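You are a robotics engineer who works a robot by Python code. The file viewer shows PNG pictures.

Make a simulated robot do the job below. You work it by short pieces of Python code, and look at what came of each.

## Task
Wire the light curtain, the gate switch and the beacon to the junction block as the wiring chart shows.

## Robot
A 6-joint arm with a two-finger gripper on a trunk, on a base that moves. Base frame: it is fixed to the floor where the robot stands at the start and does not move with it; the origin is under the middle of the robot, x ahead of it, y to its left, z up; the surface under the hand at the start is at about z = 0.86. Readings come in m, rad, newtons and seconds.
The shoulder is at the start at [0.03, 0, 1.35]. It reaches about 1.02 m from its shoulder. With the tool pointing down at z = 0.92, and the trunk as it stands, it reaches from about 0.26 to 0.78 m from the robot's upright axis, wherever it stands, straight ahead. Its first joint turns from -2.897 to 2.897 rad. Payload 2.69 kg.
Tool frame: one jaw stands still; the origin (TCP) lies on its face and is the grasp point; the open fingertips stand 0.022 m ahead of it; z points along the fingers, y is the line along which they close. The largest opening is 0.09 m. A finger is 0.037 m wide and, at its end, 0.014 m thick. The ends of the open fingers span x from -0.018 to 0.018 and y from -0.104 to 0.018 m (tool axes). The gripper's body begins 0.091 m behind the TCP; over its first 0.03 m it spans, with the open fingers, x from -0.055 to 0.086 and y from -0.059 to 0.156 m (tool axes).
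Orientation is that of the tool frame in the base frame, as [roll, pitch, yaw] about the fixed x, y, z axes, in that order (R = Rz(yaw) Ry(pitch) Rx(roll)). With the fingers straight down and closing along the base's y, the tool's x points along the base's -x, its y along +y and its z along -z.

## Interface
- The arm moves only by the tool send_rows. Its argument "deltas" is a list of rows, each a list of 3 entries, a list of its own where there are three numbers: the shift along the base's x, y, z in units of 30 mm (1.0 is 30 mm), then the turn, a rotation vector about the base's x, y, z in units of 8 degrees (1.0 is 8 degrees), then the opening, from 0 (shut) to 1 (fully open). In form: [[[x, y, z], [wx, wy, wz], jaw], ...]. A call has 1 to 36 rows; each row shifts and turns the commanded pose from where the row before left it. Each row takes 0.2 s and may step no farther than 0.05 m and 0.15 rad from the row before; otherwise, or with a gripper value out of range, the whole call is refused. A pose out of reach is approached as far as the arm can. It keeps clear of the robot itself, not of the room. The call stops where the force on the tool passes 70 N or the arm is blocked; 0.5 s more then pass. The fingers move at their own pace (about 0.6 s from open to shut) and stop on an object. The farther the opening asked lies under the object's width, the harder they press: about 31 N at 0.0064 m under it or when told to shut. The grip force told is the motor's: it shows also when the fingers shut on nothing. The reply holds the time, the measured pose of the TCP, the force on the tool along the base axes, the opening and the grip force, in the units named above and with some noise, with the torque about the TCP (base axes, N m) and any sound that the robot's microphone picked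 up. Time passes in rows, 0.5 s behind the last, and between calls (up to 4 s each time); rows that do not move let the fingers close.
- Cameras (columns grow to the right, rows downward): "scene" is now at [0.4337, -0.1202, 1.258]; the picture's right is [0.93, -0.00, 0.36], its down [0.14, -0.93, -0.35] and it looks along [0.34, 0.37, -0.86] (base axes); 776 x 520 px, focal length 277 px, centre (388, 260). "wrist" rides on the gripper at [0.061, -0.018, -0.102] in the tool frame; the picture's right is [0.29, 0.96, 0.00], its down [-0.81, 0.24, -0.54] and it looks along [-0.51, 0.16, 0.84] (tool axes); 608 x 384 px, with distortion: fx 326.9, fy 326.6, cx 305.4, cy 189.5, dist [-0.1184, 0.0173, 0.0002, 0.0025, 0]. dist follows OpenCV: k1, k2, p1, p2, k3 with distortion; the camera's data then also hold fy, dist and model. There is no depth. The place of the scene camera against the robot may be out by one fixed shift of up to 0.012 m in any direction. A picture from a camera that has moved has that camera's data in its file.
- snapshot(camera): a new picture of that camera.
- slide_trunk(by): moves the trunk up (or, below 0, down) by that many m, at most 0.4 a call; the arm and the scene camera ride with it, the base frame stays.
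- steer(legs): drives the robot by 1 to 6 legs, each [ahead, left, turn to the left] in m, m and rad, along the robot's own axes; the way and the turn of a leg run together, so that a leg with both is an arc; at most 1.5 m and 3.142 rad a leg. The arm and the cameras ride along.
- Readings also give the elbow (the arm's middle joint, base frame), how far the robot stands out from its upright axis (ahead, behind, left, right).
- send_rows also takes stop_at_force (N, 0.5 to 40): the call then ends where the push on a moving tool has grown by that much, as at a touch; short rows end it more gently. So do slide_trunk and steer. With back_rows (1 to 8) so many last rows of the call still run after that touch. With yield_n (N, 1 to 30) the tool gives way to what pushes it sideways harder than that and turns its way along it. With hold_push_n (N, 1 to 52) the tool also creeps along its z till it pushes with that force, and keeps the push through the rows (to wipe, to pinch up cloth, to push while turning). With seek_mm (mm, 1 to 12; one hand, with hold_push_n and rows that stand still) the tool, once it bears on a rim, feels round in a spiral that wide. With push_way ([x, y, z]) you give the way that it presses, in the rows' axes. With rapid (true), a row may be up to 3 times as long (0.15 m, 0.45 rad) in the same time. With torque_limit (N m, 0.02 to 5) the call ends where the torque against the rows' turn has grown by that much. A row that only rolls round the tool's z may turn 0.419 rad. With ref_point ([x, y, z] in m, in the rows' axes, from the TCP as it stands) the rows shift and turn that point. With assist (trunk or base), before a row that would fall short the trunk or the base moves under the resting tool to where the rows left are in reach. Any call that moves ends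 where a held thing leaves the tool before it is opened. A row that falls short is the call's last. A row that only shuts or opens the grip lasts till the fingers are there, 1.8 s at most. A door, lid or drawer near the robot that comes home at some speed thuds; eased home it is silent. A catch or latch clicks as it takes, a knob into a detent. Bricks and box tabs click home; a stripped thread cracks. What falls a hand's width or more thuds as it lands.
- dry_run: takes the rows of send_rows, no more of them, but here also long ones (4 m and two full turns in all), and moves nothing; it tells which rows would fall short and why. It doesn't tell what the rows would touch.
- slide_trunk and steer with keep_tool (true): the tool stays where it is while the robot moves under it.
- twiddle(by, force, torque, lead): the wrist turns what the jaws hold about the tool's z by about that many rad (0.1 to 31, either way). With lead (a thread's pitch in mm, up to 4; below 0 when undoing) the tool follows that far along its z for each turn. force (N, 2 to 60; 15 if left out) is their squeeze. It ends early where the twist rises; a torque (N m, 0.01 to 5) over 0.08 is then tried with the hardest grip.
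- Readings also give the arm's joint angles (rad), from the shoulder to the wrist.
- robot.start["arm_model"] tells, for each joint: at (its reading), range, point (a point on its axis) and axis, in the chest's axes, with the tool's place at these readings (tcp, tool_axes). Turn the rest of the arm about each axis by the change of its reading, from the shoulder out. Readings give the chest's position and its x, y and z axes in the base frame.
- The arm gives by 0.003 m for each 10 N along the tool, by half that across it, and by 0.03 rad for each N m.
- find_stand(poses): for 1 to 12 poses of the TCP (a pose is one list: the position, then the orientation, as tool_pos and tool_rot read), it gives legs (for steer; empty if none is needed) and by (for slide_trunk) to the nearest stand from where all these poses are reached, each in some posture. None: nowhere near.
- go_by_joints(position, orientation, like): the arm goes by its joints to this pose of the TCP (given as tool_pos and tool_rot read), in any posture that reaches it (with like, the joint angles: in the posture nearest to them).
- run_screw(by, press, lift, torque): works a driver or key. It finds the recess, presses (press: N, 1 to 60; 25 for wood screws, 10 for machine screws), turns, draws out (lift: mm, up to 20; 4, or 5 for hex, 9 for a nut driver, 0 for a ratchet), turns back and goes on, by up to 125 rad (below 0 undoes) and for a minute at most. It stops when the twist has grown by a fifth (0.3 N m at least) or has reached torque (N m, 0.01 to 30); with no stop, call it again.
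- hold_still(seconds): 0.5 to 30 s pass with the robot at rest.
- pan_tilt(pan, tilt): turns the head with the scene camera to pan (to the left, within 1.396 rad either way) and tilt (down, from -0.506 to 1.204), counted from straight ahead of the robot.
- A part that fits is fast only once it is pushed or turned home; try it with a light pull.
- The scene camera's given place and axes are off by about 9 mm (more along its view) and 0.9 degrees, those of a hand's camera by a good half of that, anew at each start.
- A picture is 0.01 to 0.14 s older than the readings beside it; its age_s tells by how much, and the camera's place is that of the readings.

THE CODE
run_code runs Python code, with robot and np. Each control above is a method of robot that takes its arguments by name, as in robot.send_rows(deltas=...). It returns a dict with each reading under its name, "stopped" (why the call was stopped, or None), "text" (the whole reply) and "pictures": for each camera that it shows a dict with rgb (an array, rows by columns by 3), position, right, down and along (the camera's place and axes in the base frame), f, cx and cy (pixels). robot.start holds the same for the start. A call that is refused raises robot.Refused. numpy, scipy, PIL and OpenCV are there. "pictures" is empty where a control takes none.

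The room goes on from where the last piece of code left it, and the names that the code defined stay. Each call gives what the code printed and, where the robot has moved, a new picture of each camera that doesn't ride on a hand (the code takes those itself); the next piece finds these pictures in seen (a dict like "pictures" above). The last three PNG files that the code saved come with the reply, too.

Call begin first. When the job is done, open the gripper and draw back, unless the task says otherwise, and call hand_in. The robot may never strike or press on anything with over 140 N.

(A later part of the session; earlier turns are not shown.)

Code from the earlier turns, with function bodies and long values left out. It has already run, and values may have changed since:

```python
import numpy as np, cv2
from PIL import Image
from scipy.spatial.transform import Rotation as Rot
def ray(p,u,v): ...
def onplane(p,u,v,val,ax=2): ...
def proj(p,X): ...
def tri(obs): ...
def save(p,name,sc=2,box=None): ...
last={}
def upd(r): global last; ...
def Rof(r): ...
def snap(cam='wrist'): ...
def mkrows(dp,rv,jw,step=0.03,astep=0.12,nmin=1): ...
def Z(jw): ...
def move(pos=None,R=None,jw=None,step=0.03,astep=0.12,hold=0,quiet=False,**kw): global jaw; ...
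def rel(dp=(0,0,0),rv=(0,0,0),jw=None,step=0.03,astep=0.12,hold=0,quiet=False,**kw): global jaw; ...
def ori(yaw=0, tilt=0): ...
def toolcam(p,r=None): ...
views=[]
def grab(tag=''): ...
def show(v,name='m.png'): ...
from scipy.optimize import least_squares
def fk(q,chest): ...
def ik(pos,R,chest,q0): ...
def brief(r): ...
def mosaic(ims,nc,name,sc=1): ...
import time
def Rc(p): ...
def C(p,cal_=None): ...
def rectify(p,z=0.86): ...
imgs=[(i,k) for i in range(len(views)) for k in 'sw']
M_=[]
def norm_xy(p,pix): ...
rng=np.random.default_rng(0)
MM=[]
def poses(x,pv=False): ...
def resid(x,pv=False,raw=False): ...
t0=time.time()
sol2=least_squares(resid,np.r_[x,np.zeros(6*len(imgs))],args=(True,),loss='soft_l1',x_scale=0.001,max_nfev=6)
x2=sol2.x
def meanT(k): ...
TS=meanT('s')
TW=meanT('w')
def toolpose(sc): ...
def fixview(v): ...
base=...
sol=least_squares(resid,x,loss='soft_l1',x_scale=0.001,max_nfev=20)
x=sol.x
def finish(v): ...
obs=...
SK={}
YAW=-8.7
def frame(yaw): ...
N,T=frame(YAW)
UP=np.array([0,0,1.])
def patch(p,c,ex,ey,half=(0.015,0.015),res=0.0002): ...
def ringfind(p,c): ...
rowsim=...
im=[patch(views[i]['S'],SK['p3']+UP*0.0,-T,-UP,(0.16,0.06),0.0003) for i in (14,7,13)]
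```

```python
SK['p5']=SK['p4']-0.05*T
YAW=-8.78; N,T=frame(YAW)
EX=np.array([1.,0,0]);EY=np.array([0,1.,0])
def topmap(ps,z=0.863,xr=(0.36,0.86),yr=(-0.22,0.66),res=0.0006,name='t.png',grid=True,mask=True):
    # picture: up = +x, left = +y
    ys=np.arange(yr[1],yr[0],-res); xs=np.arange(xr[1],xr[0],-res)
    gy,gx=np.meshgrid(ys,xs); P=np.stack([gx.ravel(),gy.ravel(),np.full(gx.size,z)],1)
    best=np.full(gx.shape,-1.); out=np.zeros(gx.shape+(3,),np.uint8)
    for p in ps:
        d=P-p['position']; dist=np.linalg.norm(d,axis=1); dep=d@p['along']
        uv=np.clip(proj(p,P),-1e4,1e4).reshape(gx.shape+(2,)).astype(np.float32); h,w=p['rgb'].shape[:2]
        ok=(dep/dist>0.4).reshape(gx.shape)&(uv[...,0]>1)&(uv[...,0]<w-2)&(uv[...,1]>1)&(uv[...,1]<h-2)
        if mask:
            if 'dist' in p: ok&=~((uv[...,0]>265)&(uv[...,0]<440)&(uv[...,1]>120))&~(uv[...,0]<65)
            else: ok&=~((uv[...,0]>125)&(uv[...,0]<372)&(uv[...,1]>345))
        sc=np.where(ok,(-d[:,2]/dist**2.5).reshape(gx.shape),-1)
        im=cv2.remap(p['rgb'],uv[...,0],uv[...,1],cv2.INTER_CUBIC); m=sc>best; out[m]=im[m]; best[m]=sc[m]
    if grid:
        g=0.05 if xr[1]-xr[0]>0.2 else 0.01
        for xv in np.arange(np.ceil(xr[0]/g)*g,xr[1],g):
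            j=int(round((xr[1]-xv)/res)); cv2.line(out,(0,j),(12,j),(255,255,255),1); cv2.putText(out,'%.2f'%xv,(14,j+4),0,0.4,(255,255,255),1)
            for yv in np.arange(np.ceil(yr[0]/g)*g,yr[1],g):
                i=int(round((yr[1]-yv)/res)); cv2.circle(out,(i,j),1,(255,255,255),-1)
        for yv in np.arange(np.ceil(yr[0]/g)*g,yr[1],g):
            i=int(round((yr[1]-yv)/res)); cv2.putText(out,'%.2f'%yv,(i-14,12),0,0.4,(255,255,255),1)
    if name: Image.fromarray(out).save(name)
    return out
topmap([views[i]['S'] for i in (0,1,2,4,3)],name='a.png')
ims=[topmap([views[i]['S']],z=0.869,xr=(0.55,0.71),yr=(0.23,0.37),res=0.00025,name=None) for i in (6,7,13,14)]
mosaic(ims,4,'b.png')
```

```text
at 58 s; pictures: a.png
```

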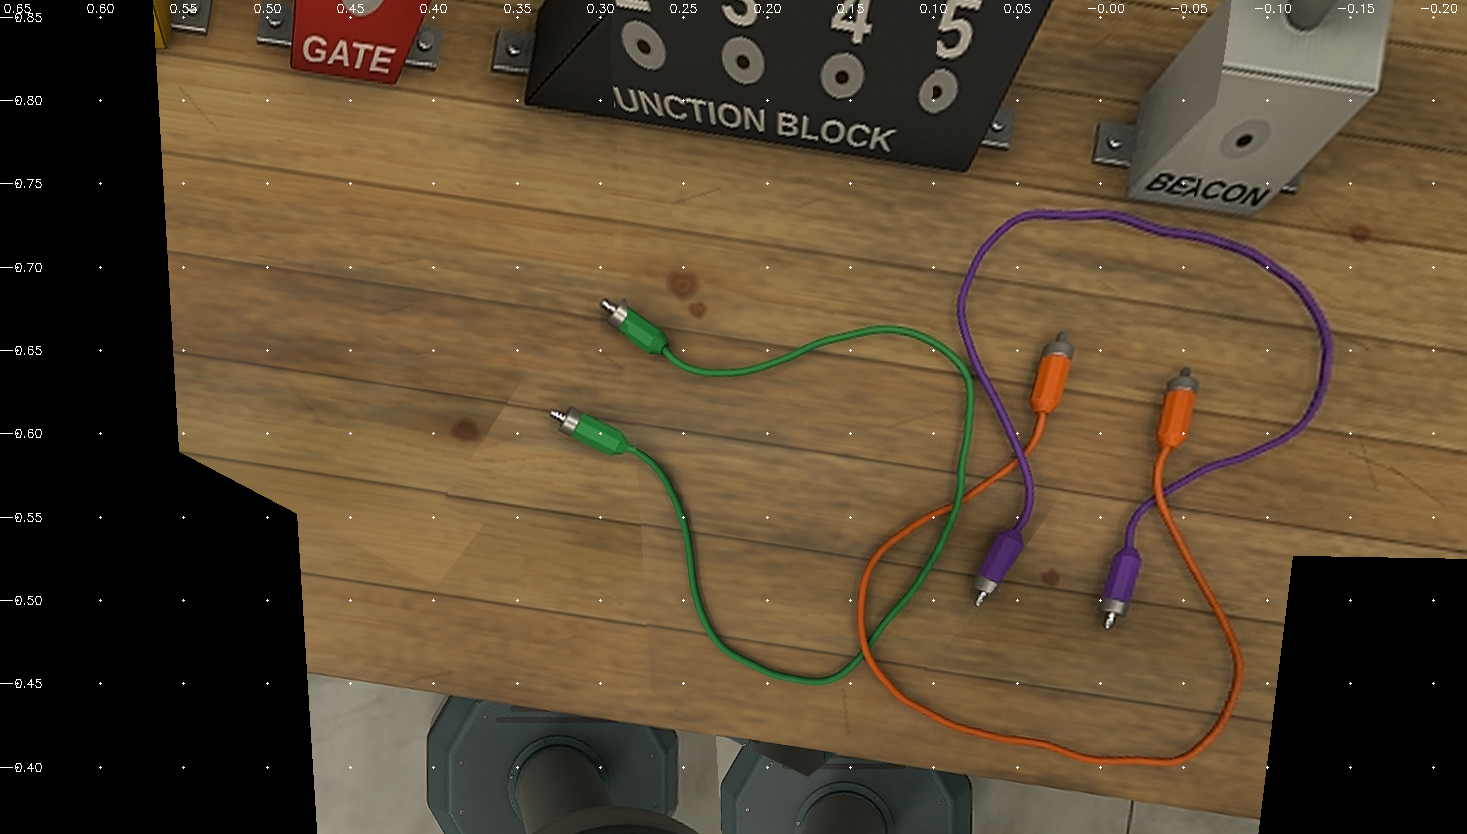

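View /workdir/runs/start0/b.png

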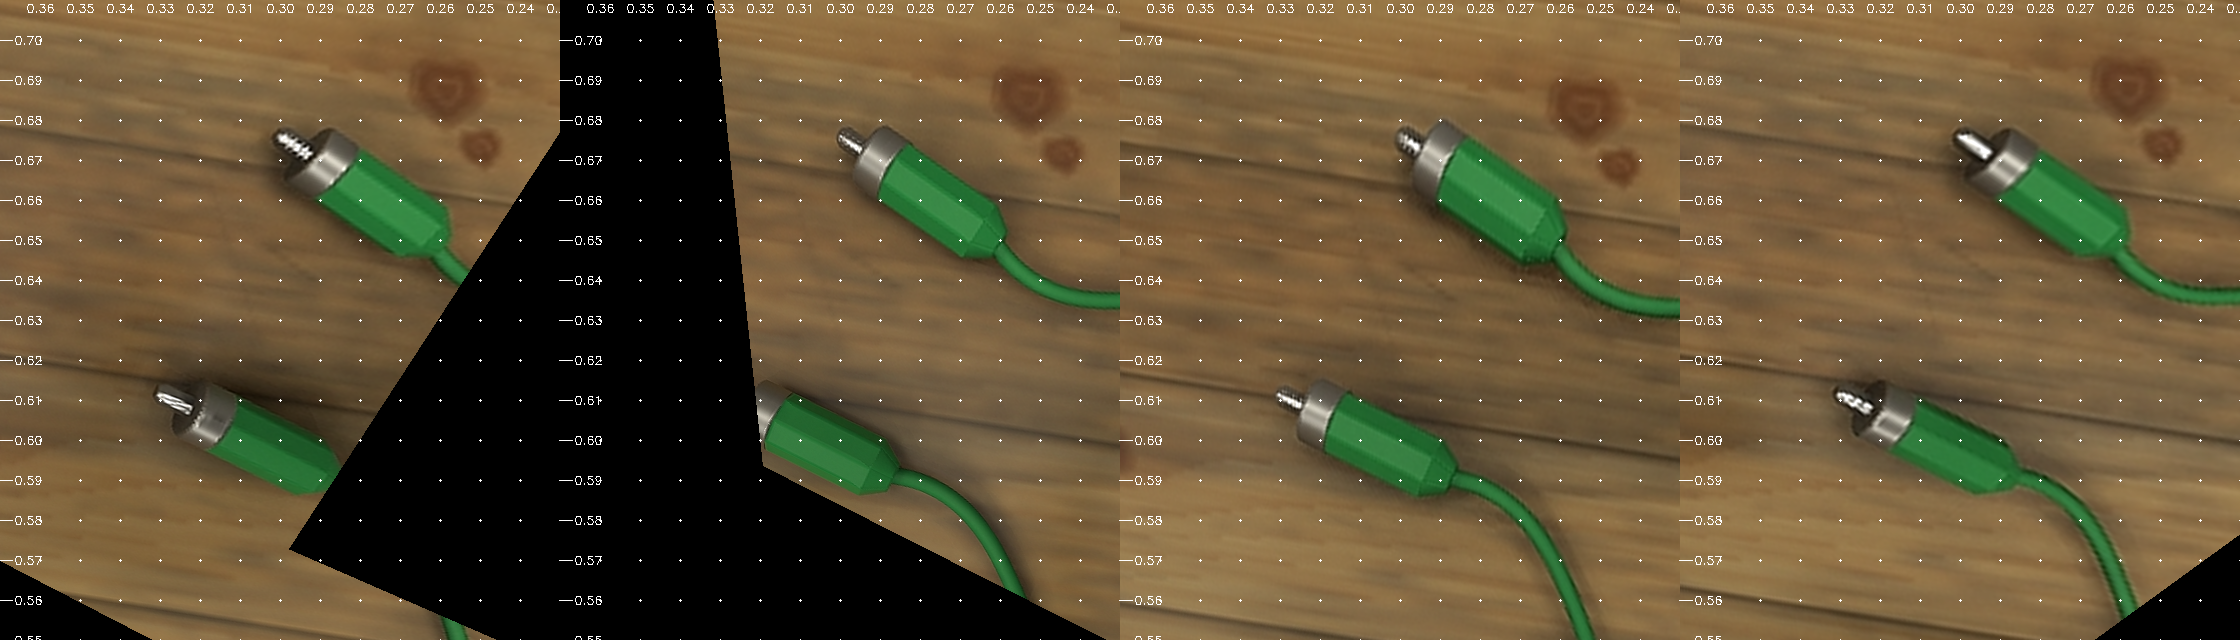

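```python
def grab(tag='',hold=0.5):
    r=upd(robot.hold_still(seconds=hold))
    w=snap('wrist'); sc=snap('scene')
    v=dict(tag=tag,pos=np.array(r['tool_pos']),R=Rof(r),w=w,s=sc,r=r)
    finish(v); views.append(v); return v
ims=[]
for j in (0.45,0.18,0.0):
    rel(jw=j,hold=3); v=grab(); ims.append(v['w']['rgb'])
mosaic(ims,3,'a.png',0.9)
def toolpatch(v,k,c,ex,ey,half,res=0.0001,g=0.005,name=None):
    Q=v['Q']; c=np.array(c,float); ex=np.array(ex,float); ey=np.array(ey,float)
    im=patch(v[k],v['P']+Q.apply(c),Q.apply(ex),Q.apply(ey),half,res).copy()
    for a in np.arange(-np.floor(half[0]/g),np.floor(half[0]/g)+1)*g:
        for b in np.arange(-np.floor(half[1]/g),np.floor(half[1]/g)+1)*g:
            cv2.circle(im,(int(round((a+half[0])/res)),int(round((b+half[1])/res))),3 if abs(a)+abs(b)<1e-9 else 1,(255,255,0),-1)
    if name: Image.fromarray(im).save(name)
    return im
a=toolpatch(v,'S',(0,0.0,0.01),(-1,0,0),(0,0,1),(0.03,0.025))
b=toolpatch(v,'S',(0,0.01,0.01),(-1,0,0),(0,0,1),(0.03,0.025))
c=toolpatch(views[-2],'W',(0.017,0.0,0.01),(0,-1,0),(0,0,1),(0.03,0.025))
mosaic([a,b,c],3,'b.png',0.85)
```

```text
t 59.6 pos [0.58   0.3298 0.9979] rot [-3.133  0.257  2.528] F [-0.2, 0.1, -0.1] T [-0.02, 0.0, 0.03] w 0.0405 ff 0.0 q [-0.35, 0.26, 0.0, 1.83, -0.27, 0.92, 1.11] stopped None
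   > mean force: [-0.16, 0.04, 0.04]
t 61.5 pos [0.5795 0.3307 0.9998] rot [-3.136  0.261  2.526] F [-0.3, 0.8, 0.7] T [0.01, -0.03, 0.01] w 0.0166 ff 0.1 q [-0.35, 0.26, 0.0, 1.84, -0.27, 0.92, 1.12] stopped None
   > mean force: [0.07, 0.04, -0.2]
t 63.2 pos [0.5791 0.3312 0.9994] rot [-3.136  0.261  2.526] F [0.3, 1.1, -0.7] T [-0.02, -0.01, -0.01] w 0.0001 ff 21.3 q [-0.35, 0.26, 0.0, 1.84, -0.28, 0.92, 1.12] stopped None
   > mean force: [0.11, 0.21, 0.18]
at 64 s; pictures: scene, a.png, b.png
```

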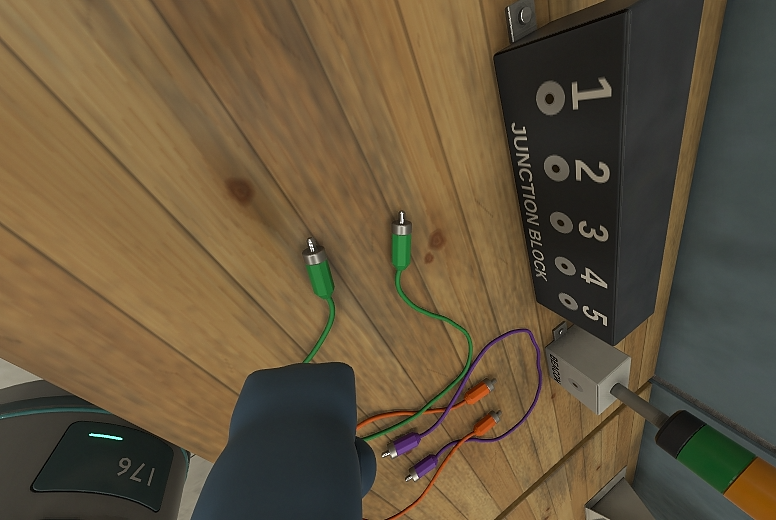

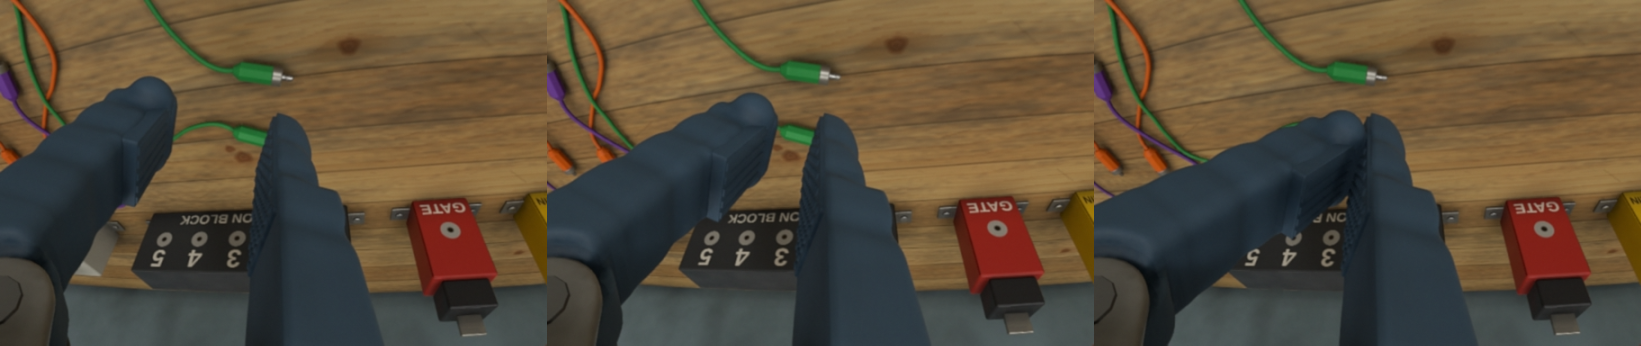

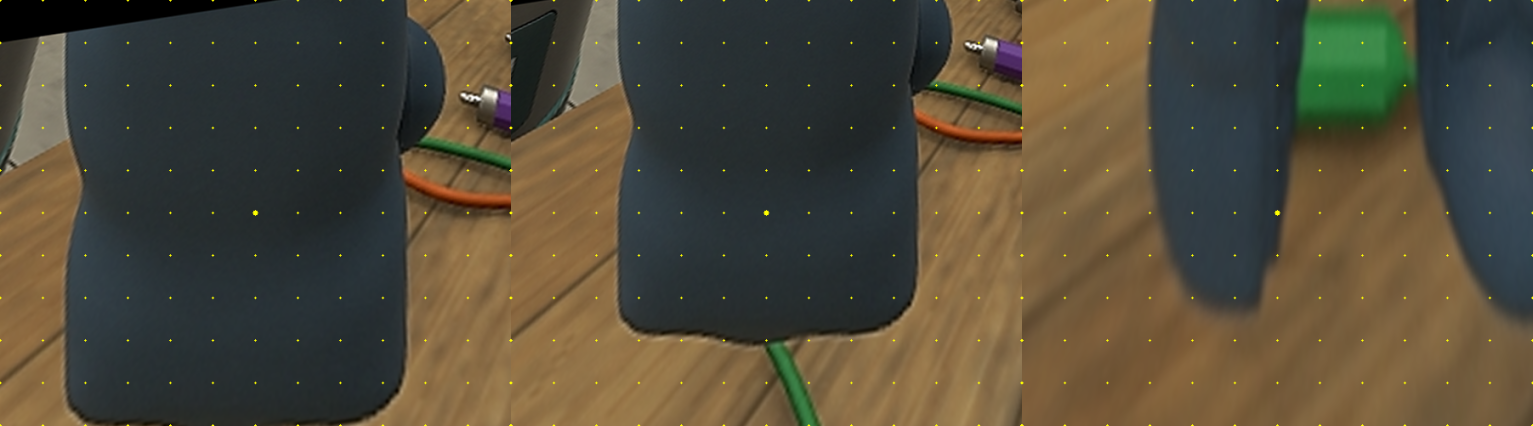

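```python
from scipy.optimize import minimize
PM=dict(pin=0.0115,rp=0.0029,col=0.007,rc=0.0079,body=0.031,rear=0.038,rb=0.008,rr=0.0035)
def rings(F,h,pm=None):
    pm=pm or PM
    h=h/np.linalg.norm(h); l=np.cross(UP,h); l/=np.linalg.norm(l); u=np.cross(h,l)
    def ring(s_,r,n=24,off=0.):
        a=(np.arange(n)+off)*2*np.pi/n; return F+s_*h+r*(np.outer(np.cos(a),l)+np.outer(np.sin(a),u))
    k=1/np.cos(np.pi/8)
    body=np.vstack([ring(-pm['col'],pm['rb']*k,8,.5),ring(-pm['body'],pm['rb']*k,8,.5),ring(-pm['rear'],pm['rr']*k,8,.5)])
    col=np.vstack([ring(0,pm['rc']),ring(-pm['col'],pm['rc'])])
    pin=np.vstack([ring(0,pm['rp']),ring(pm['pin']-pm['rp'],pm['rp']),ring(pm['pin']-0.3*pm['rp'],0.71*pm['rp']),ring(pm['pin'],0.0002)])
    return body,col,pin,ring(-pm['col'],pm['rb']*k,8,.5)
def hull(p,P,org,sc):
    uv=((proj(p,P)-org+0.5)*sc-0.5); return (cv2.convexHull(uv.astype(np.float32))[:,0]*16).round().astype(np.int32)
def colmask(rgb,c):
    hsv=cv2.cvtColor(rgb,cv2.COLOR_RGB2HSV).astype(int); H,S,V=hsv[...,0],hsv[...,1],hsv[...,2]
    if c=='g': return (H>40)&(H<85)&(S>90)
    if c=='p': return ((H>120)&(H<160))&(S>80)
    if c=='o': return (H<14)&(S>195)&(V>70)
def roi(p,F,h,size=0.036,px=240):
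    c=F-0.013*h; uv=proj(p,c)[0]; dep=(c-p['position'])@p['along']
    dist=np.linalg.norm(c-p['position']); r=size*p['f']/dep*(dist/dep)**0.5
    org=uv-r; sc=px/(2*r)
    g=(np.arange(px)+0.5)/sc-0.5; gx,gy=np.meshgrid(org[0]+g,org[1]+g)
    return cv2.remap(p['rgb'],gx.astype(np.float32),gy.astype(np.float32),cv2.INTER_CUBIC),org,sc
def hd(yaw,pitch=0): a=np.radians(yaw);b=np.radians(pitch); return np.array([np.cos(a)*np.cos(b),np.sin(a)*np.cos(b),np.sin(b)])
def render(p,F,h,org,sc,px=240,pm=None):
    b,c,pi_,fr=rings(F,h,pm); m=np.zeros((px,px),np.uint8)
    cv2.fillConvexPoly(m,hull(p,b,org,sc),255,cv2.LINE_AA,4)
    if (p['position']-(F-PM['col']*h))@h>0: cv2.fillConvexPoly(m,hull(p,c,org,sc),0,cv2.LINE_AA,4)
    return m
def overlay(p,F,h,px=400,size=0.036,extra=None):
    im,org,sc=roi(p,F,h,size,px); im=im.copy()
    for P,col in zip(rings(F,h)[:3],[(255,255,0),(0,255,255),(255,0,255)]): cv2.polylines(im,[hull(p,P,org,sc)],True,col,1,cv2.LINE_AA,4)
    for P in (extra or []): cv2.polylines(im,[hull(p,P,org,sc)],True,(255,0,0),1,cv2.LINE_AA,4)
    return im
def fitplug(ps,c,F0,yaw0,free3=False,shape=False):
    F0=np.array(F0,float); data=[]
    for p in ps:
        im,org,sc=roi(p,F0,hd(yaw0)); m=colmask(im,c).astype(np.uint8)
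        data.append((p,org,sc,cv2.GaussianBlur(m.astype(np.float32),(0,0),1.5)))
    def unpack(x):
        F=F0+np.array([x[0],x[1],x[3] if free3 else 0])*0.001; h=hd(yaw0+2*x[2],2*x[4] if free3 else 0); pm=dict(PM)
        if shape: pm['body']+=x[5]*0.001; pm['rear']+=x[6]*0.001; pm['rb']+=x[7]*0.0005
        return F,h,pm
    def cost(x):
        F,h,pm=unpack(x)
        return sum(np.sum((cv2.GaussianBlur(render(p,F,h,org,sc,pm=pm).astype(np.float32)/255,(0,0),1.5)-m)**2) for p,org,sc,m in data)
    n=8 if shape else (5 if free3 else 3); x=np.zeros(n)
    for st in (3,1):
        x=minimize(cost,x,method='Nelder-Mead',options=dict(initial_simplex=np.vstack([x,x+st*np.eye(n)]),xatol=0.02,fatol=0.5,maxfev=900)).x
    F,h,pm=unpack(x)
    if shape: print(pm)
    return F,yaw0+2*x[2],h
ps=[views[i]['S'] for i in (6,7,13,14)]
F,yw,h=fitplug(ps,'g',[0.670,0.291,0.868],55,True,True); print(F,yw,h)
ims=[overlay(p,F,h) for p in ps]
ps=[views[i]['S'] for i in (6,13,14)]+[views[14]['W']]
F1,yw1,h1=fitplug(ps,'g',[0.607,0.321,0.868],63,True,True); print(F1,yw1,h1)
ims+=[overlay(p,F1,h1) for p in ps]
mosaic(ims,4,'a.png')
```

```text
{'pin': 0.0115, 'rp': 0.0029, 'col': 0.007, 'rc': 0.0079, 'body': np.float64(0.03213837319438308), 'rear': np.float64(0.04060157342396256), 'rb': np.float64(0.0070731993259632794), 'rr': 0.0035}
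[0.6716 0.2921 0.8678] 54.364258996412936 [ 0.5825  0.8126 -0.0213]
{'pin': 0.0115, 'rp': 0.0029, 'col': 0.007, 'rc': 0.0079, 'body': np.float64(0.0308004150685833), 'rear': np.float64(0.040607459842114085), 'rb': np.float64(0.007358653755866549), 'rr': 0.0035}
[0.6076 0.322  0.8678] 64.23383898980806 [ 0.4346  0.9005 -0.0155]
at 64 s; pictures: a.png
```

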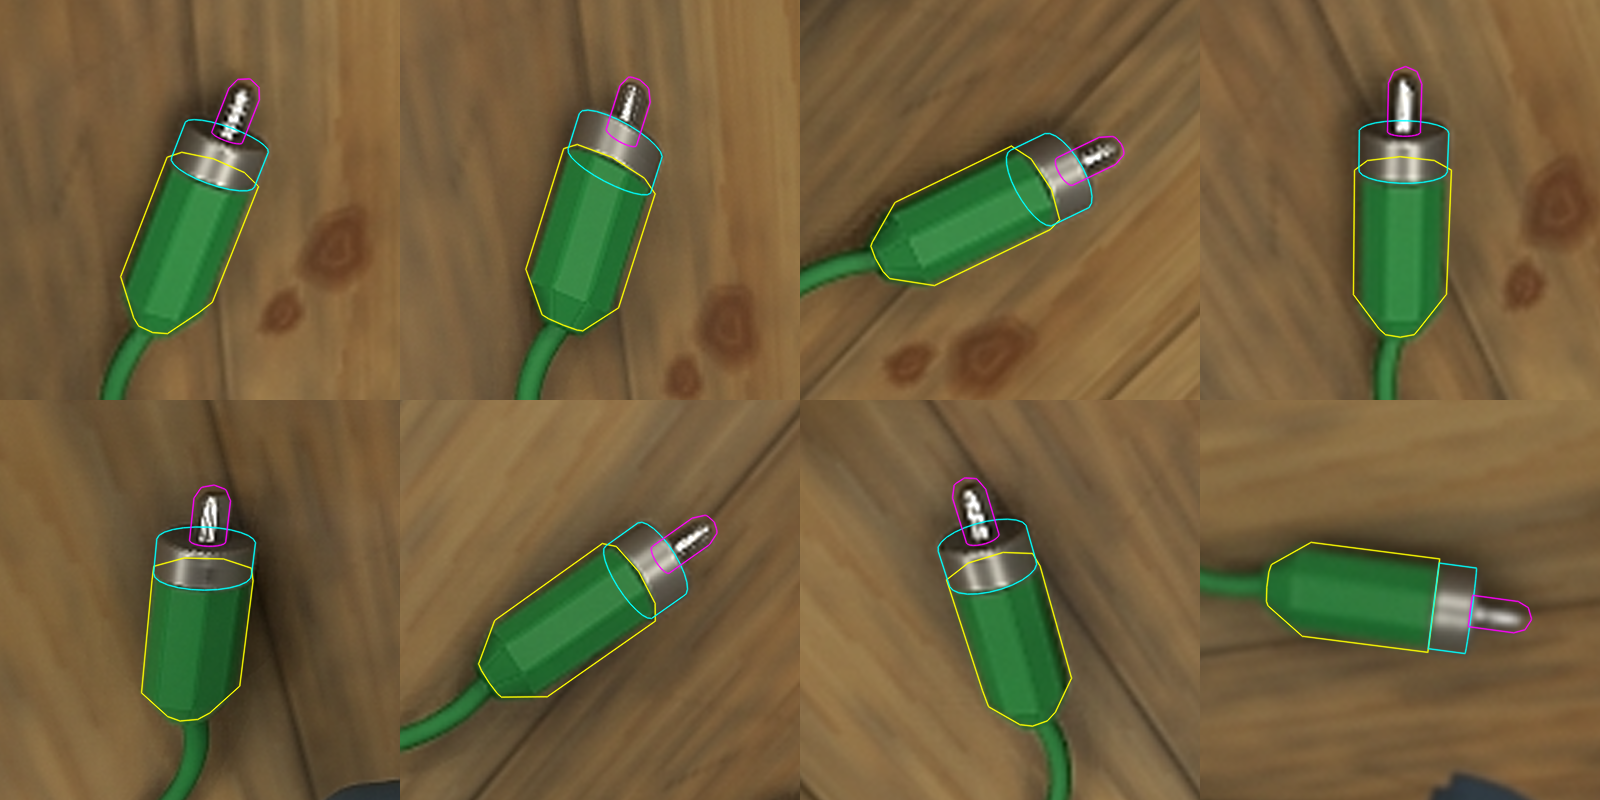

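```python
PM.update(rb=0.0075,rc=0.0077,pin=0.011,rp=0.0027,body=0.0315,rear=0.039)
ZP=0.8677
def now():
    return toolpose(snap('scene'))
def go(pos,R=None,jw=None,fine=0,tol=0.0004,quiet=False,**kw):
    pos=np.array(pos,float)
    for it in range(1+fine):
        P,Q=now(); dp=pos-P; rv=np.zeros(3) if R is None else (R*Q.inv()).as_rotvec()
        if it and np.linalg.norm(dp)<tol and np.linalg.norm(rv)<0.004: break
        r=rel(dp,rv,jw=jw,quiet=True,hold=1 if fine else 0,**kw)
        if r['stopped'] or 'short' in r['text']: break
    P,Q=now()
    if not quiet:
        brief(last); print('   err mm',((P-pos)*1000).round(1),'deg',None if R is None else np.degrees((Q*R.inv()).as_rotvec()).round(2))
    return last
def grasp_pose(F,yaw,tilt,back=0.021,gap=0.0015,clear=0.0005):
    h=hd(yaw); l=np.cross(UP,h); R=ori(yaw,tilt)
    TC=np.array(F)-back*h+l*(PM['rb']+gap); TC[2]=0.86+0.018*np.sin(np.radians(tilt))+clear
    return TC-0.022*R.apply([0,0,1]),R
def path_check(pos,R,n=8):
    P,Q=now(); q=np.array(last['joint angles']); ch=np.array(last['chest position']); rv=(R*Q.inv()).as_rotvec()
    for a in np.linspace(0,1,n+1)[1:]:
        q,e=ik(P+(pos-P)*a,Rot.from_rotvec(rv*a)*Q,ch,q); print('   ',q.round(2),round(e,4))
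Fg,yg=F.copy(),yw; Fg[2]=ZP
gp,gR=grasp_pose(Fg,yg,15); print(gp)
path_check(gp+[0,0,0.05],gR,4)
go(gp+[0,0,0.10],gR,jw=0.4)
go(gp+[0,0,0.03],gR,fine=2)
v=grab(); show(v,'a.png')
```

```text
[0.6487 0.2756 0.8864]
    [-0.27  0.28  0.    1.86 -0.18  0.78  0.6 ] 0.0
    [-0.19  0.31  0.    1.86 -0.01  0.71  0.03] 0.0
    [-0.11  0.37  0.    1.81  0.17  0.73 -0.57] 0.0
    [-0.04  0.46  0.    1.72  0.29  0.82 -1.09] 0.0
t 67.1 pos [0.6482 0.2751 0.9882] rot [ 3.142  0.257 -2.189] F [-0.5, -0.3, -0.2] T [0.01, 0.0, 0.02] w 0.036 ff 0.1 q [-0.04, 0.39, 0.0, 1.67, 0.26, 0.93, -1.04] stopped None
   err mm [-0.5 -1.5  1.8] deg [-0.13  0.16  0.29]
t 69.9 pos [0.6484 0.2747 0.9162] rot [-3.14   0.265 -2.19 ] F [0.7, -0.5, -0.3] T [-0.01, 0.02, 0.0] w 0.036 ff 0.1 q [-0.04, 0.47, 0.0, 1.76, 0.3, 0.76, -1.11] stopped None
   err mm [-0.4 -0.5 -0.1] deg [-0.   -0.23  0.18]
at 70 s; pictures: scene, a.png
```

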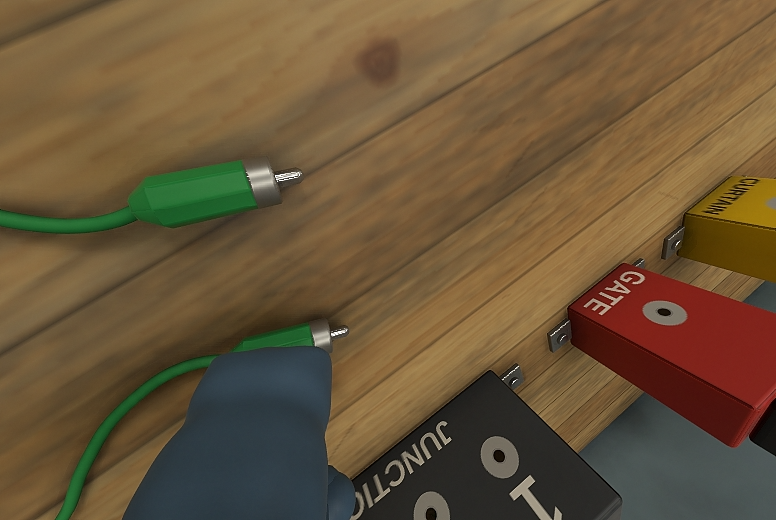

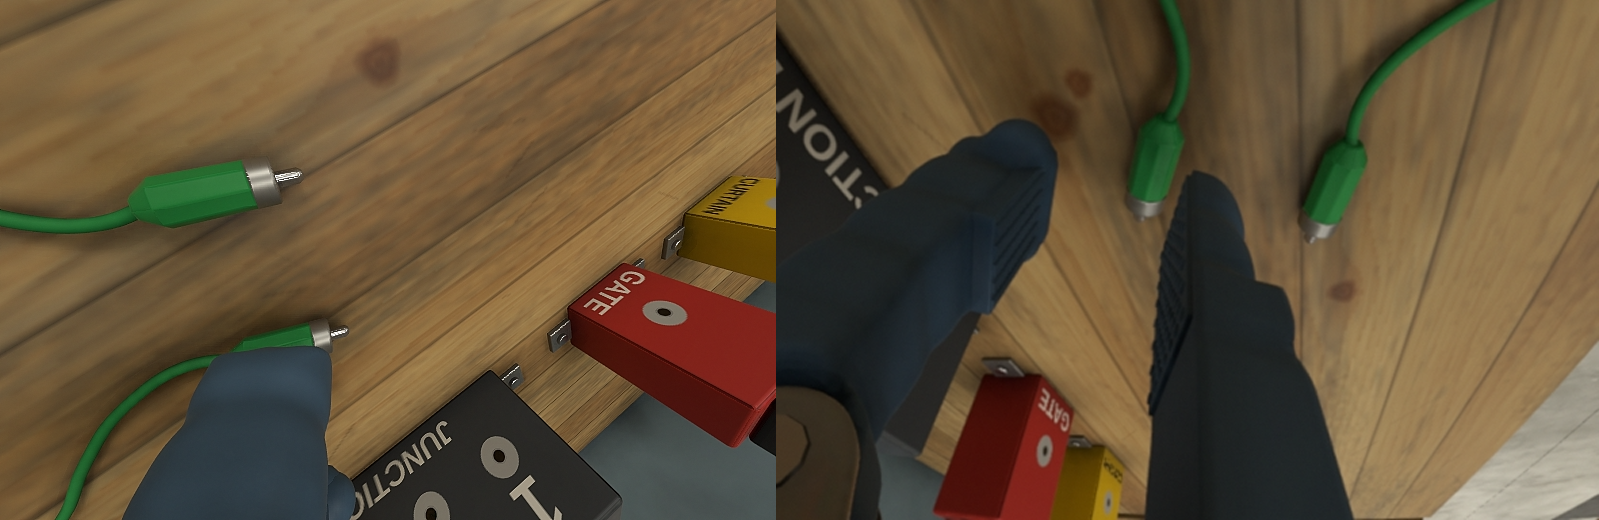

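```python
mosaic([overlay(v['W'],Fg,hd(yg)),overlay(v['S'],Fg,hd(yg))],2,'b.png')
go(gp+[0,0,0.008],gR,jw=0.28,fine=1,stop_at_force=5)
r=rel([0,0,-0.011],step=0.001,stop_at_force=3)
P,Q=now(); print(P,P-gp)
v=grab(); brief(v['r']); show(v,'a.png')
```

```text
t 72.3 pos [0.6497 0.2765 0.8943] rot [ 3.137  0.264 -2.193] F [-0.3, -0.9, 0.2] T [-0.01, -0.02, -0.02] w 0.0248 ff 0.1 q [-0.04, 0.5, 0.0, 1.77, 0.32, 0.73, -1.13] stopped None
   err mm [ 0.9 -0.2  0.4] deg [0.26 0.17 0.16]
t 75.3 pos [0.648  0.2757 0.8853] rot [ 3.138  0.264 -2.193] F [1.9, 0.2, 1.0] T [0.0, -0.06, 0.01] w 0.0248 ff 0.1 q [-0.04, 0.52, 0.0, 1.78, 0.33, 0.71, -1.14] stopped stopped in row 11: the force on the tool changed by as much as was asked; the commanded pose now lies on the row's line, as far along as the tool got
   > stopped in row 11: the force on the tool changed by as much as was asked; the commanded pose now lies on the row's line, as far along as the tool got
[0.6492 0.2759 0.8855] [ 0.0005  0.0003 -0.0009]
t 75.8 pos [0.648  0.2757 0.8853] rot [ 3.137  0.264 -2.193] F [-1.8, 0.5, 1.4] T [0.0, 0.05, 0.0] w 0.0248 ff 0.0 q [-0.04, 0.52, 0.0, 1.78, 0.32, 0.71, -1.14] stopped None
   > mean force: [0.46, 0.5, 1.15]
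at 76 s; pictures: scene, b.png, a.png
```

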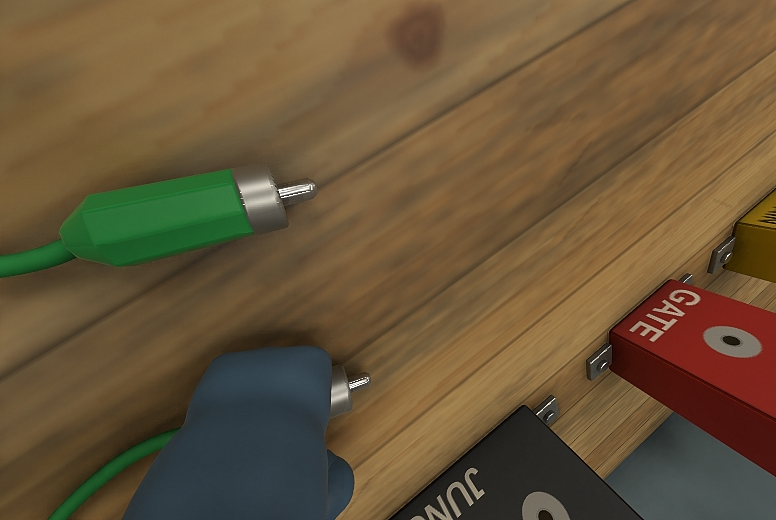

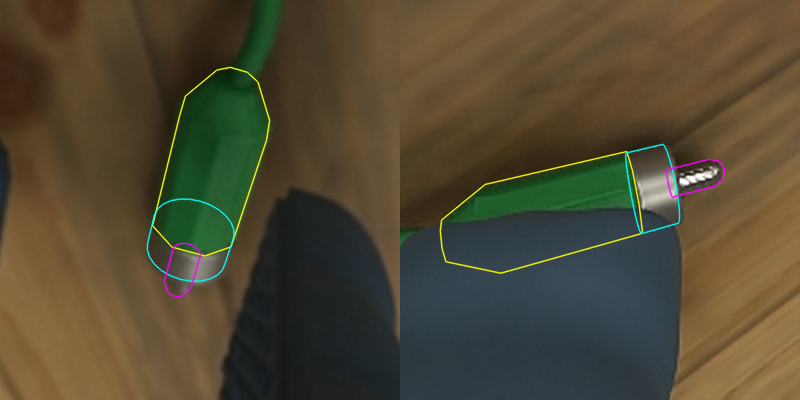

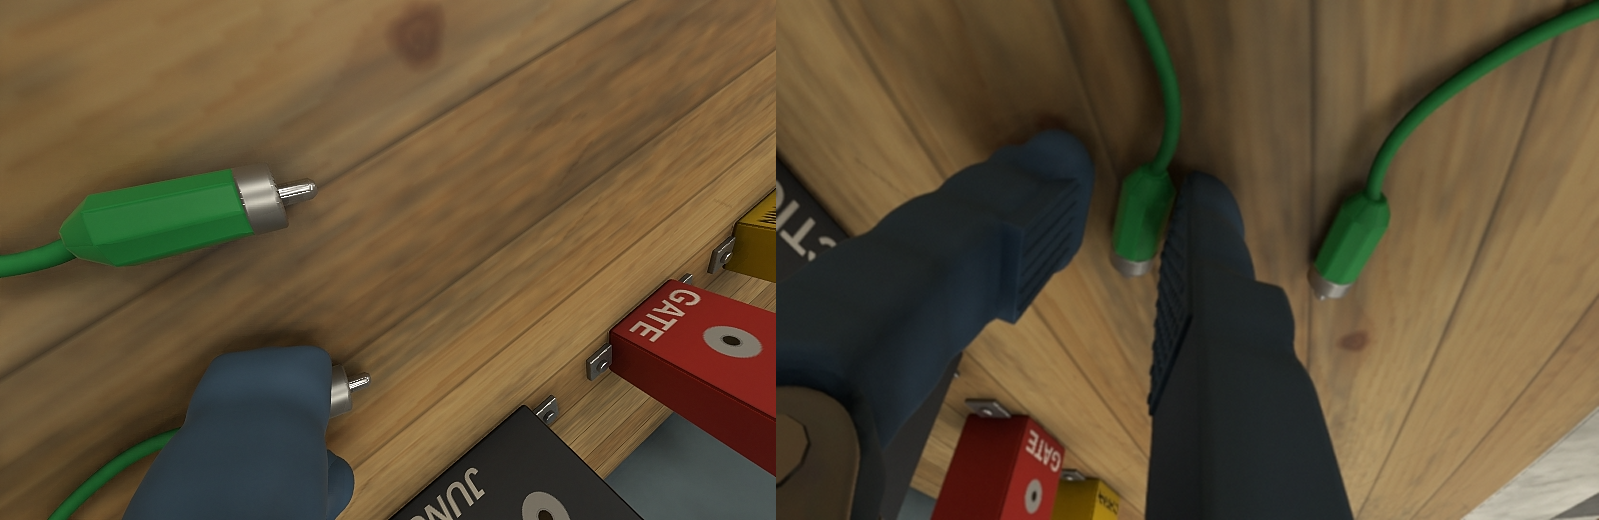

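```python
rel([0,0,0.0004])
r=upd(robot.send_rows(deltas=[Z(0.2),Z(0.2),Z(0.0),Z(0.0),Z(0.0)])); jaw=0.0; brief(r)
v0=grab(); show(v0,'a.png')
rel([0,0,0.04],step=0.01)
v=grab(); brief(v['r']); show(v,'b.png')
```

```text
t 76.3 pos [0.6499 0.2761 0.8861] rot [ 3.137  0.264 -2.193] F [0.6, 0.1, -0.5] T [0.01, 0.02, -0.02] w 0.0248 ff 0.0 q [-0.04, 0.52, 0.0, 1.78, 0.32, 0.71, -1.14] stopped None
t 77.9 pos [0.6502 0.2763 0.8858] rot [-3.138  0.262 -2.19 ] F [-0.1, -0.4, 0.7] T [-0.03, 0.03, 0.03] w 0.0079 ff 30.7 q [-0.05, 0.52, 0.0, 1.78, 0.32, 0.7, -1.13] stopped None
   > mean force: [-0.05, -0.12, 0.3]
t 79.6 pos [0.6506 0.2763 0.9266] rot [-3.138  0.262 -2.19 ] F [0.0, 0.7, -0.4] T [0.03, -0.02, -0.01] w 0.0079 ff 31.3 q [-0.05, 0.46, 0.0, 1.74, 0.29, 0.79, -1.09] stopped None
t 80.1 pos [0.6509 0.2762 0.9261] rot [-3.139  0.262 -2.19 ] F [-0.5, 0.4, 0.2] T [0.0, 0.01, 0.03] w 0.0076 ff 30.5 q [-0.05, 0.46, 0.0, 1.74, 0.29, 0.79, -1.09] stopped None
   > mean force: [0.05, 0.18, -0.33]
at 80 s; pictures: scene, a.png, b.png
```

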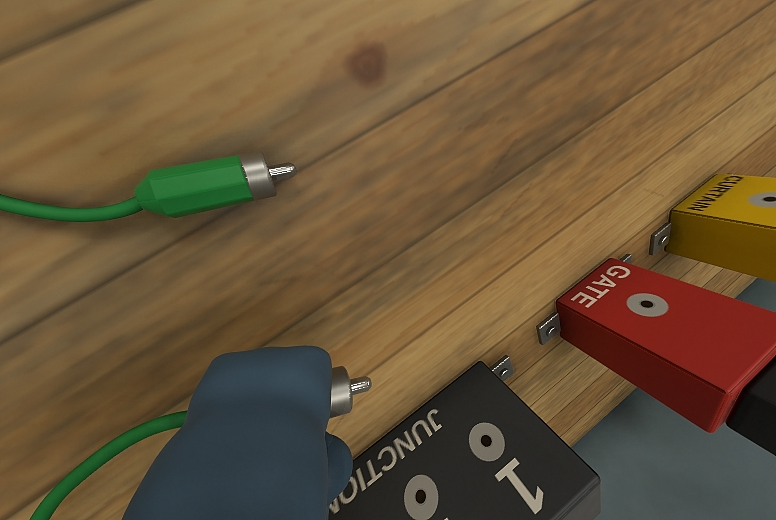

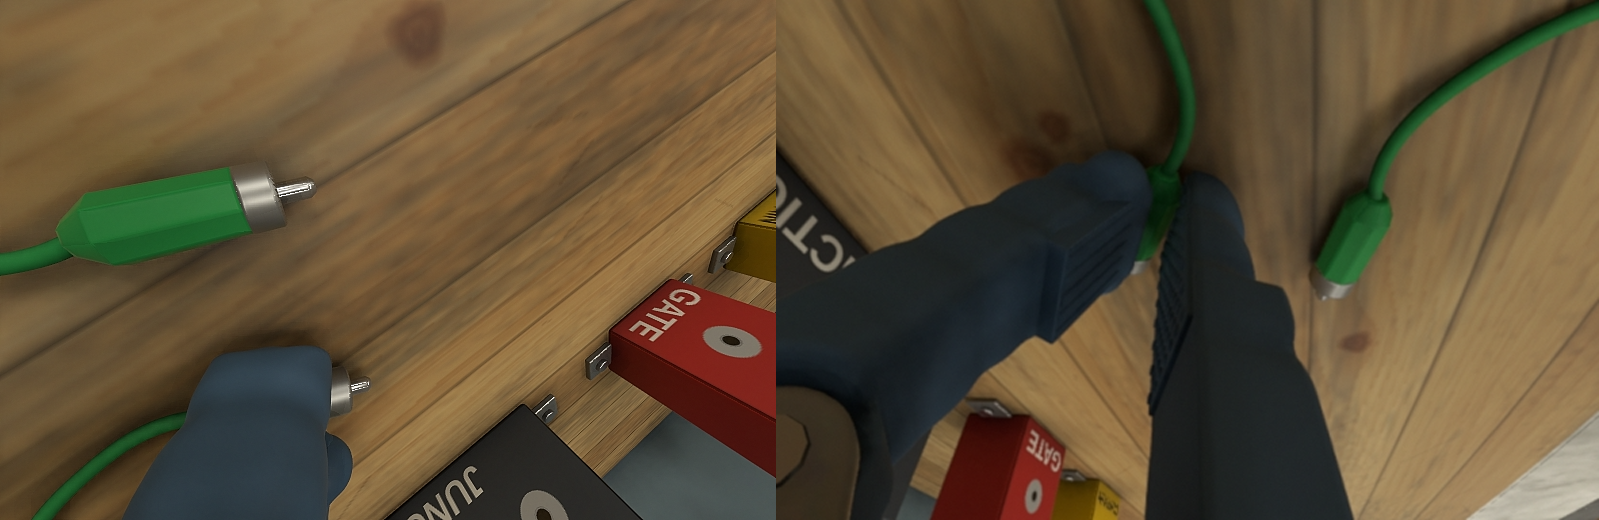

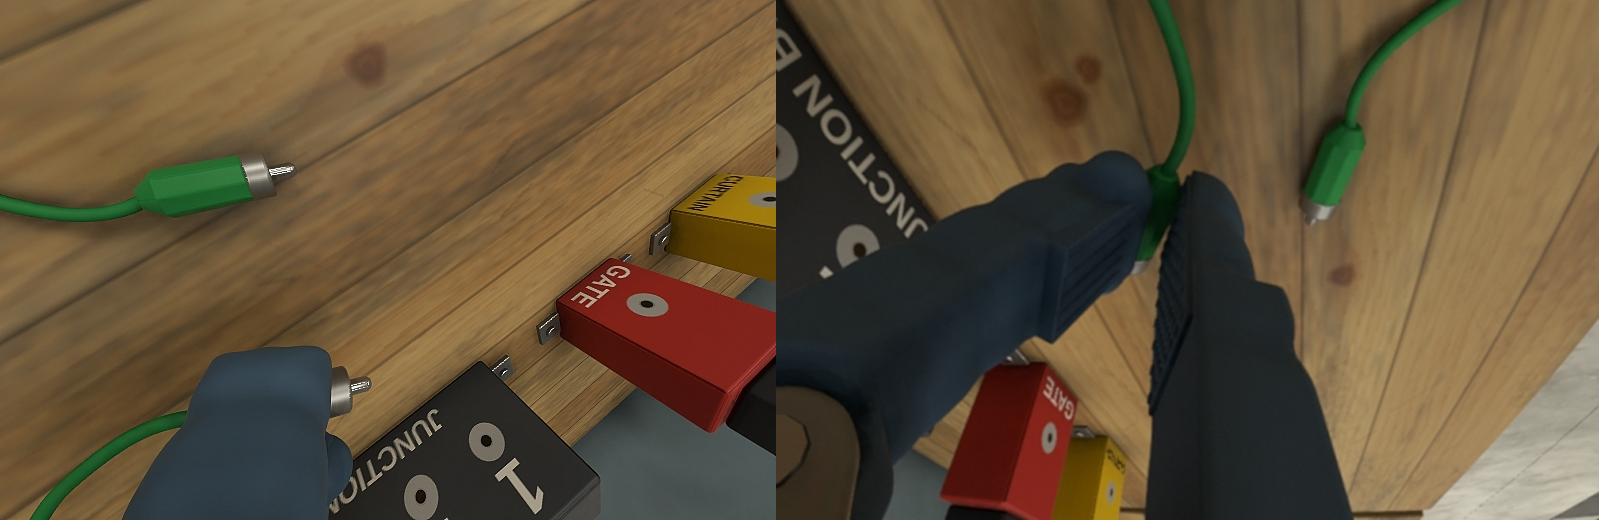

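```python
def inhand(v,F,h): return v['Q'].inv().apply(F-v['P']),v['Q'].inv().apply(h)
def world(v,Ft,ht): return v['P']+v['Q'].apply(Ft),v['Q'].apply(ht)
Ft,ht=inhand(v0,Fg,hd(yg)); print(Ft,ht)
def ov2(v,Ft,ht,name='a.png',size=0.03):
    F_,h_=world(v,Ft,ht)
    ims=[overlay(v['S'],F_,h_,700,size),overlay(v['W'],F_,h_,700,size)]
    if name: mosaic(ims,2,name)
    return ims
ov2(v,Ft,ht,'a.png')
Ft2=Ft.copy(); Ft2[1]=-0.0055
ov2(v,Ft2,ht,'b.png')
```

```text
[-0.0203 -0.0086  0.0242] [-0.9659 -0.003   0.2587]
at 80 s; pictures: a.png, b.png
```

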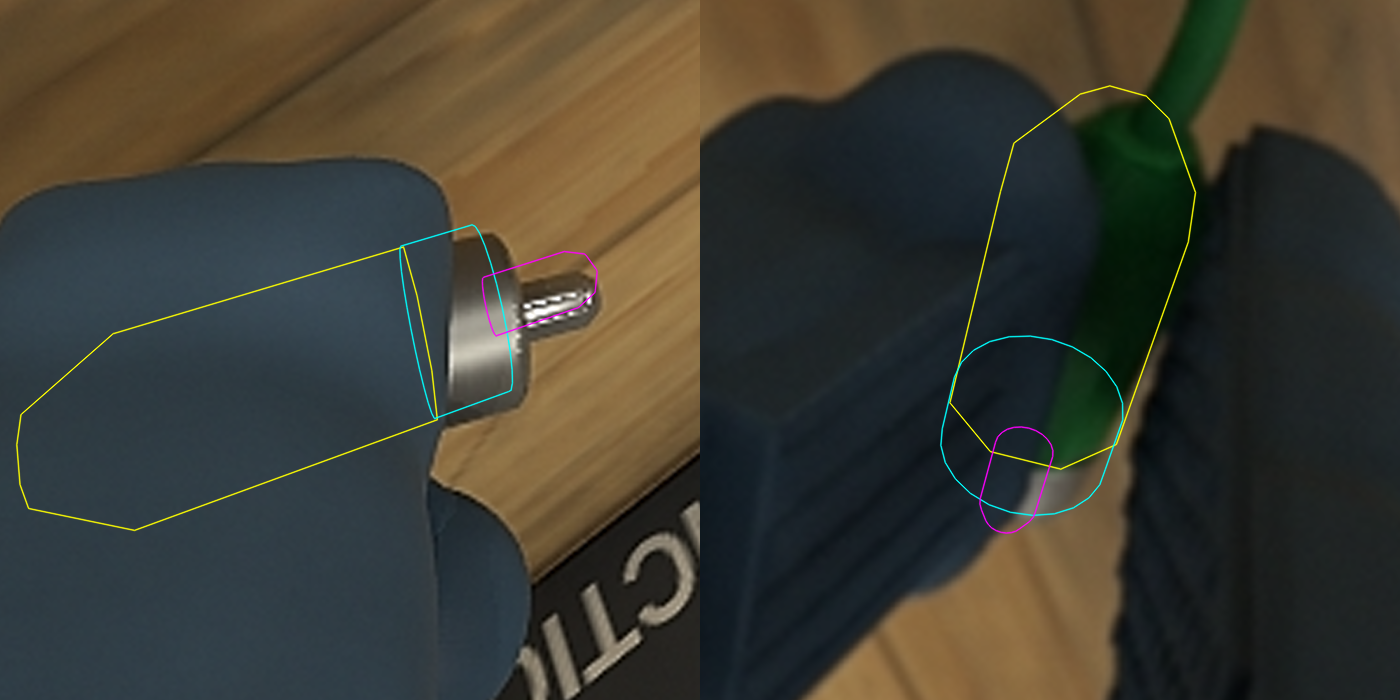

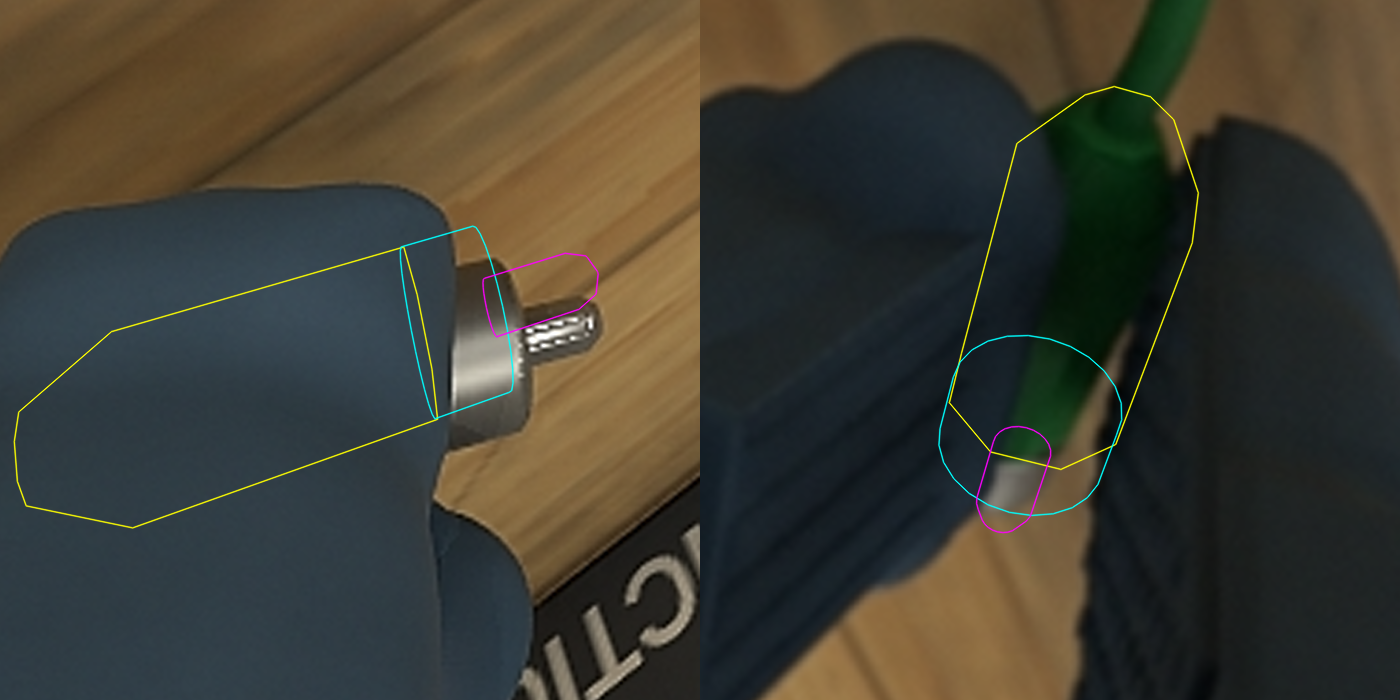

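```python
rel([0,0,-0.038],step=0.008,stop_at_force=4)
rel([0,0,-0.002],step=0.001,stop_at_force=3)
rel(jw=0.3,hold=2)
rel([0,0,0.09],step=0.02)
v=grab(); show(v,'a.png')
def sup():
    P,Q=now(); b=last['robot x, y, heading']; return last['stands out'][0]-(P[0]-b[0]), last['stands out'][2]-(P[1]-b[1])
for t in (0,5,10,15,20):
    go([0.62,0.30,1.0],ori(0,t),quiet=True); print(t,np.round(sup(),4))
for yw_ in (20,40,60):
    go([0.62,0.30,1.0],ori(yw_,0),quiet=True); print('yaw',yw_,np.round(sup(),4))
def toppt(obs): return tri([(views[i][k],u,v_) for i,k,u,v_ in obs])
```

```text
t 82.2 pos [0.6496 0.2748 0.8878] rot [-3.139  0.262 -2.19 ] F [0.0, 0.3, -0.3] T [-0.02, 0.02, 0.04] w 0.0076 ff 31.0 q [-0.04, 0.51, 0.0, 1.78, 0.32, 0.7, -1.13] stopped None
t 82.8 pos [0.6498 0.2743 0.886 ] rot [-3.139  0.262 -2.19 ] F [1.1, 1.0, 0.5] T [0.0, 0.01, 0.01] w 0.0076 ff 30.7 q [-0.05, 0.52, 0.0, 1.78, 0.32, 0.7, -1.13] stopped None
t 83.8 pos [0.6503 0.2743 0.8855] rot [-3.139  0.262 -2.19 ] F [-0.4, -0.5, 0.6] T [0.01, -0.01, -0.02] w 0.027 ff 0.1 q [-0.05, 0.52, 0.0, 1.78, 0.32, 0.7, -1.13] stopped None
   > mean force: [-0.24, -0.05, 0.04]
t 85.3 pos [0.6484 0.2747 0.9738] rot [-3.139  0.26  -2.19 ] F [0.1, -0.6, -0.2] T [0.0, 0.03, 0.03] w 0.027 ff 0.2 q [-0.04, 0.4, 0.0, 1.69, 0.26, 0.89, -1.06] stopped None
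0 [0.0622 0.1679]
5 [0.054  0.1706]
10 [0.0461 0.1678]
15 [0.0382 0.1691]
20 [0.0301 0.169 ]
yaw 20 [0.0528 0.1695]
yaw 40 [0.061  0.1693]
yaw 60 [0.067  0.1696]
at 95 s; pictures: scene, a.png
```

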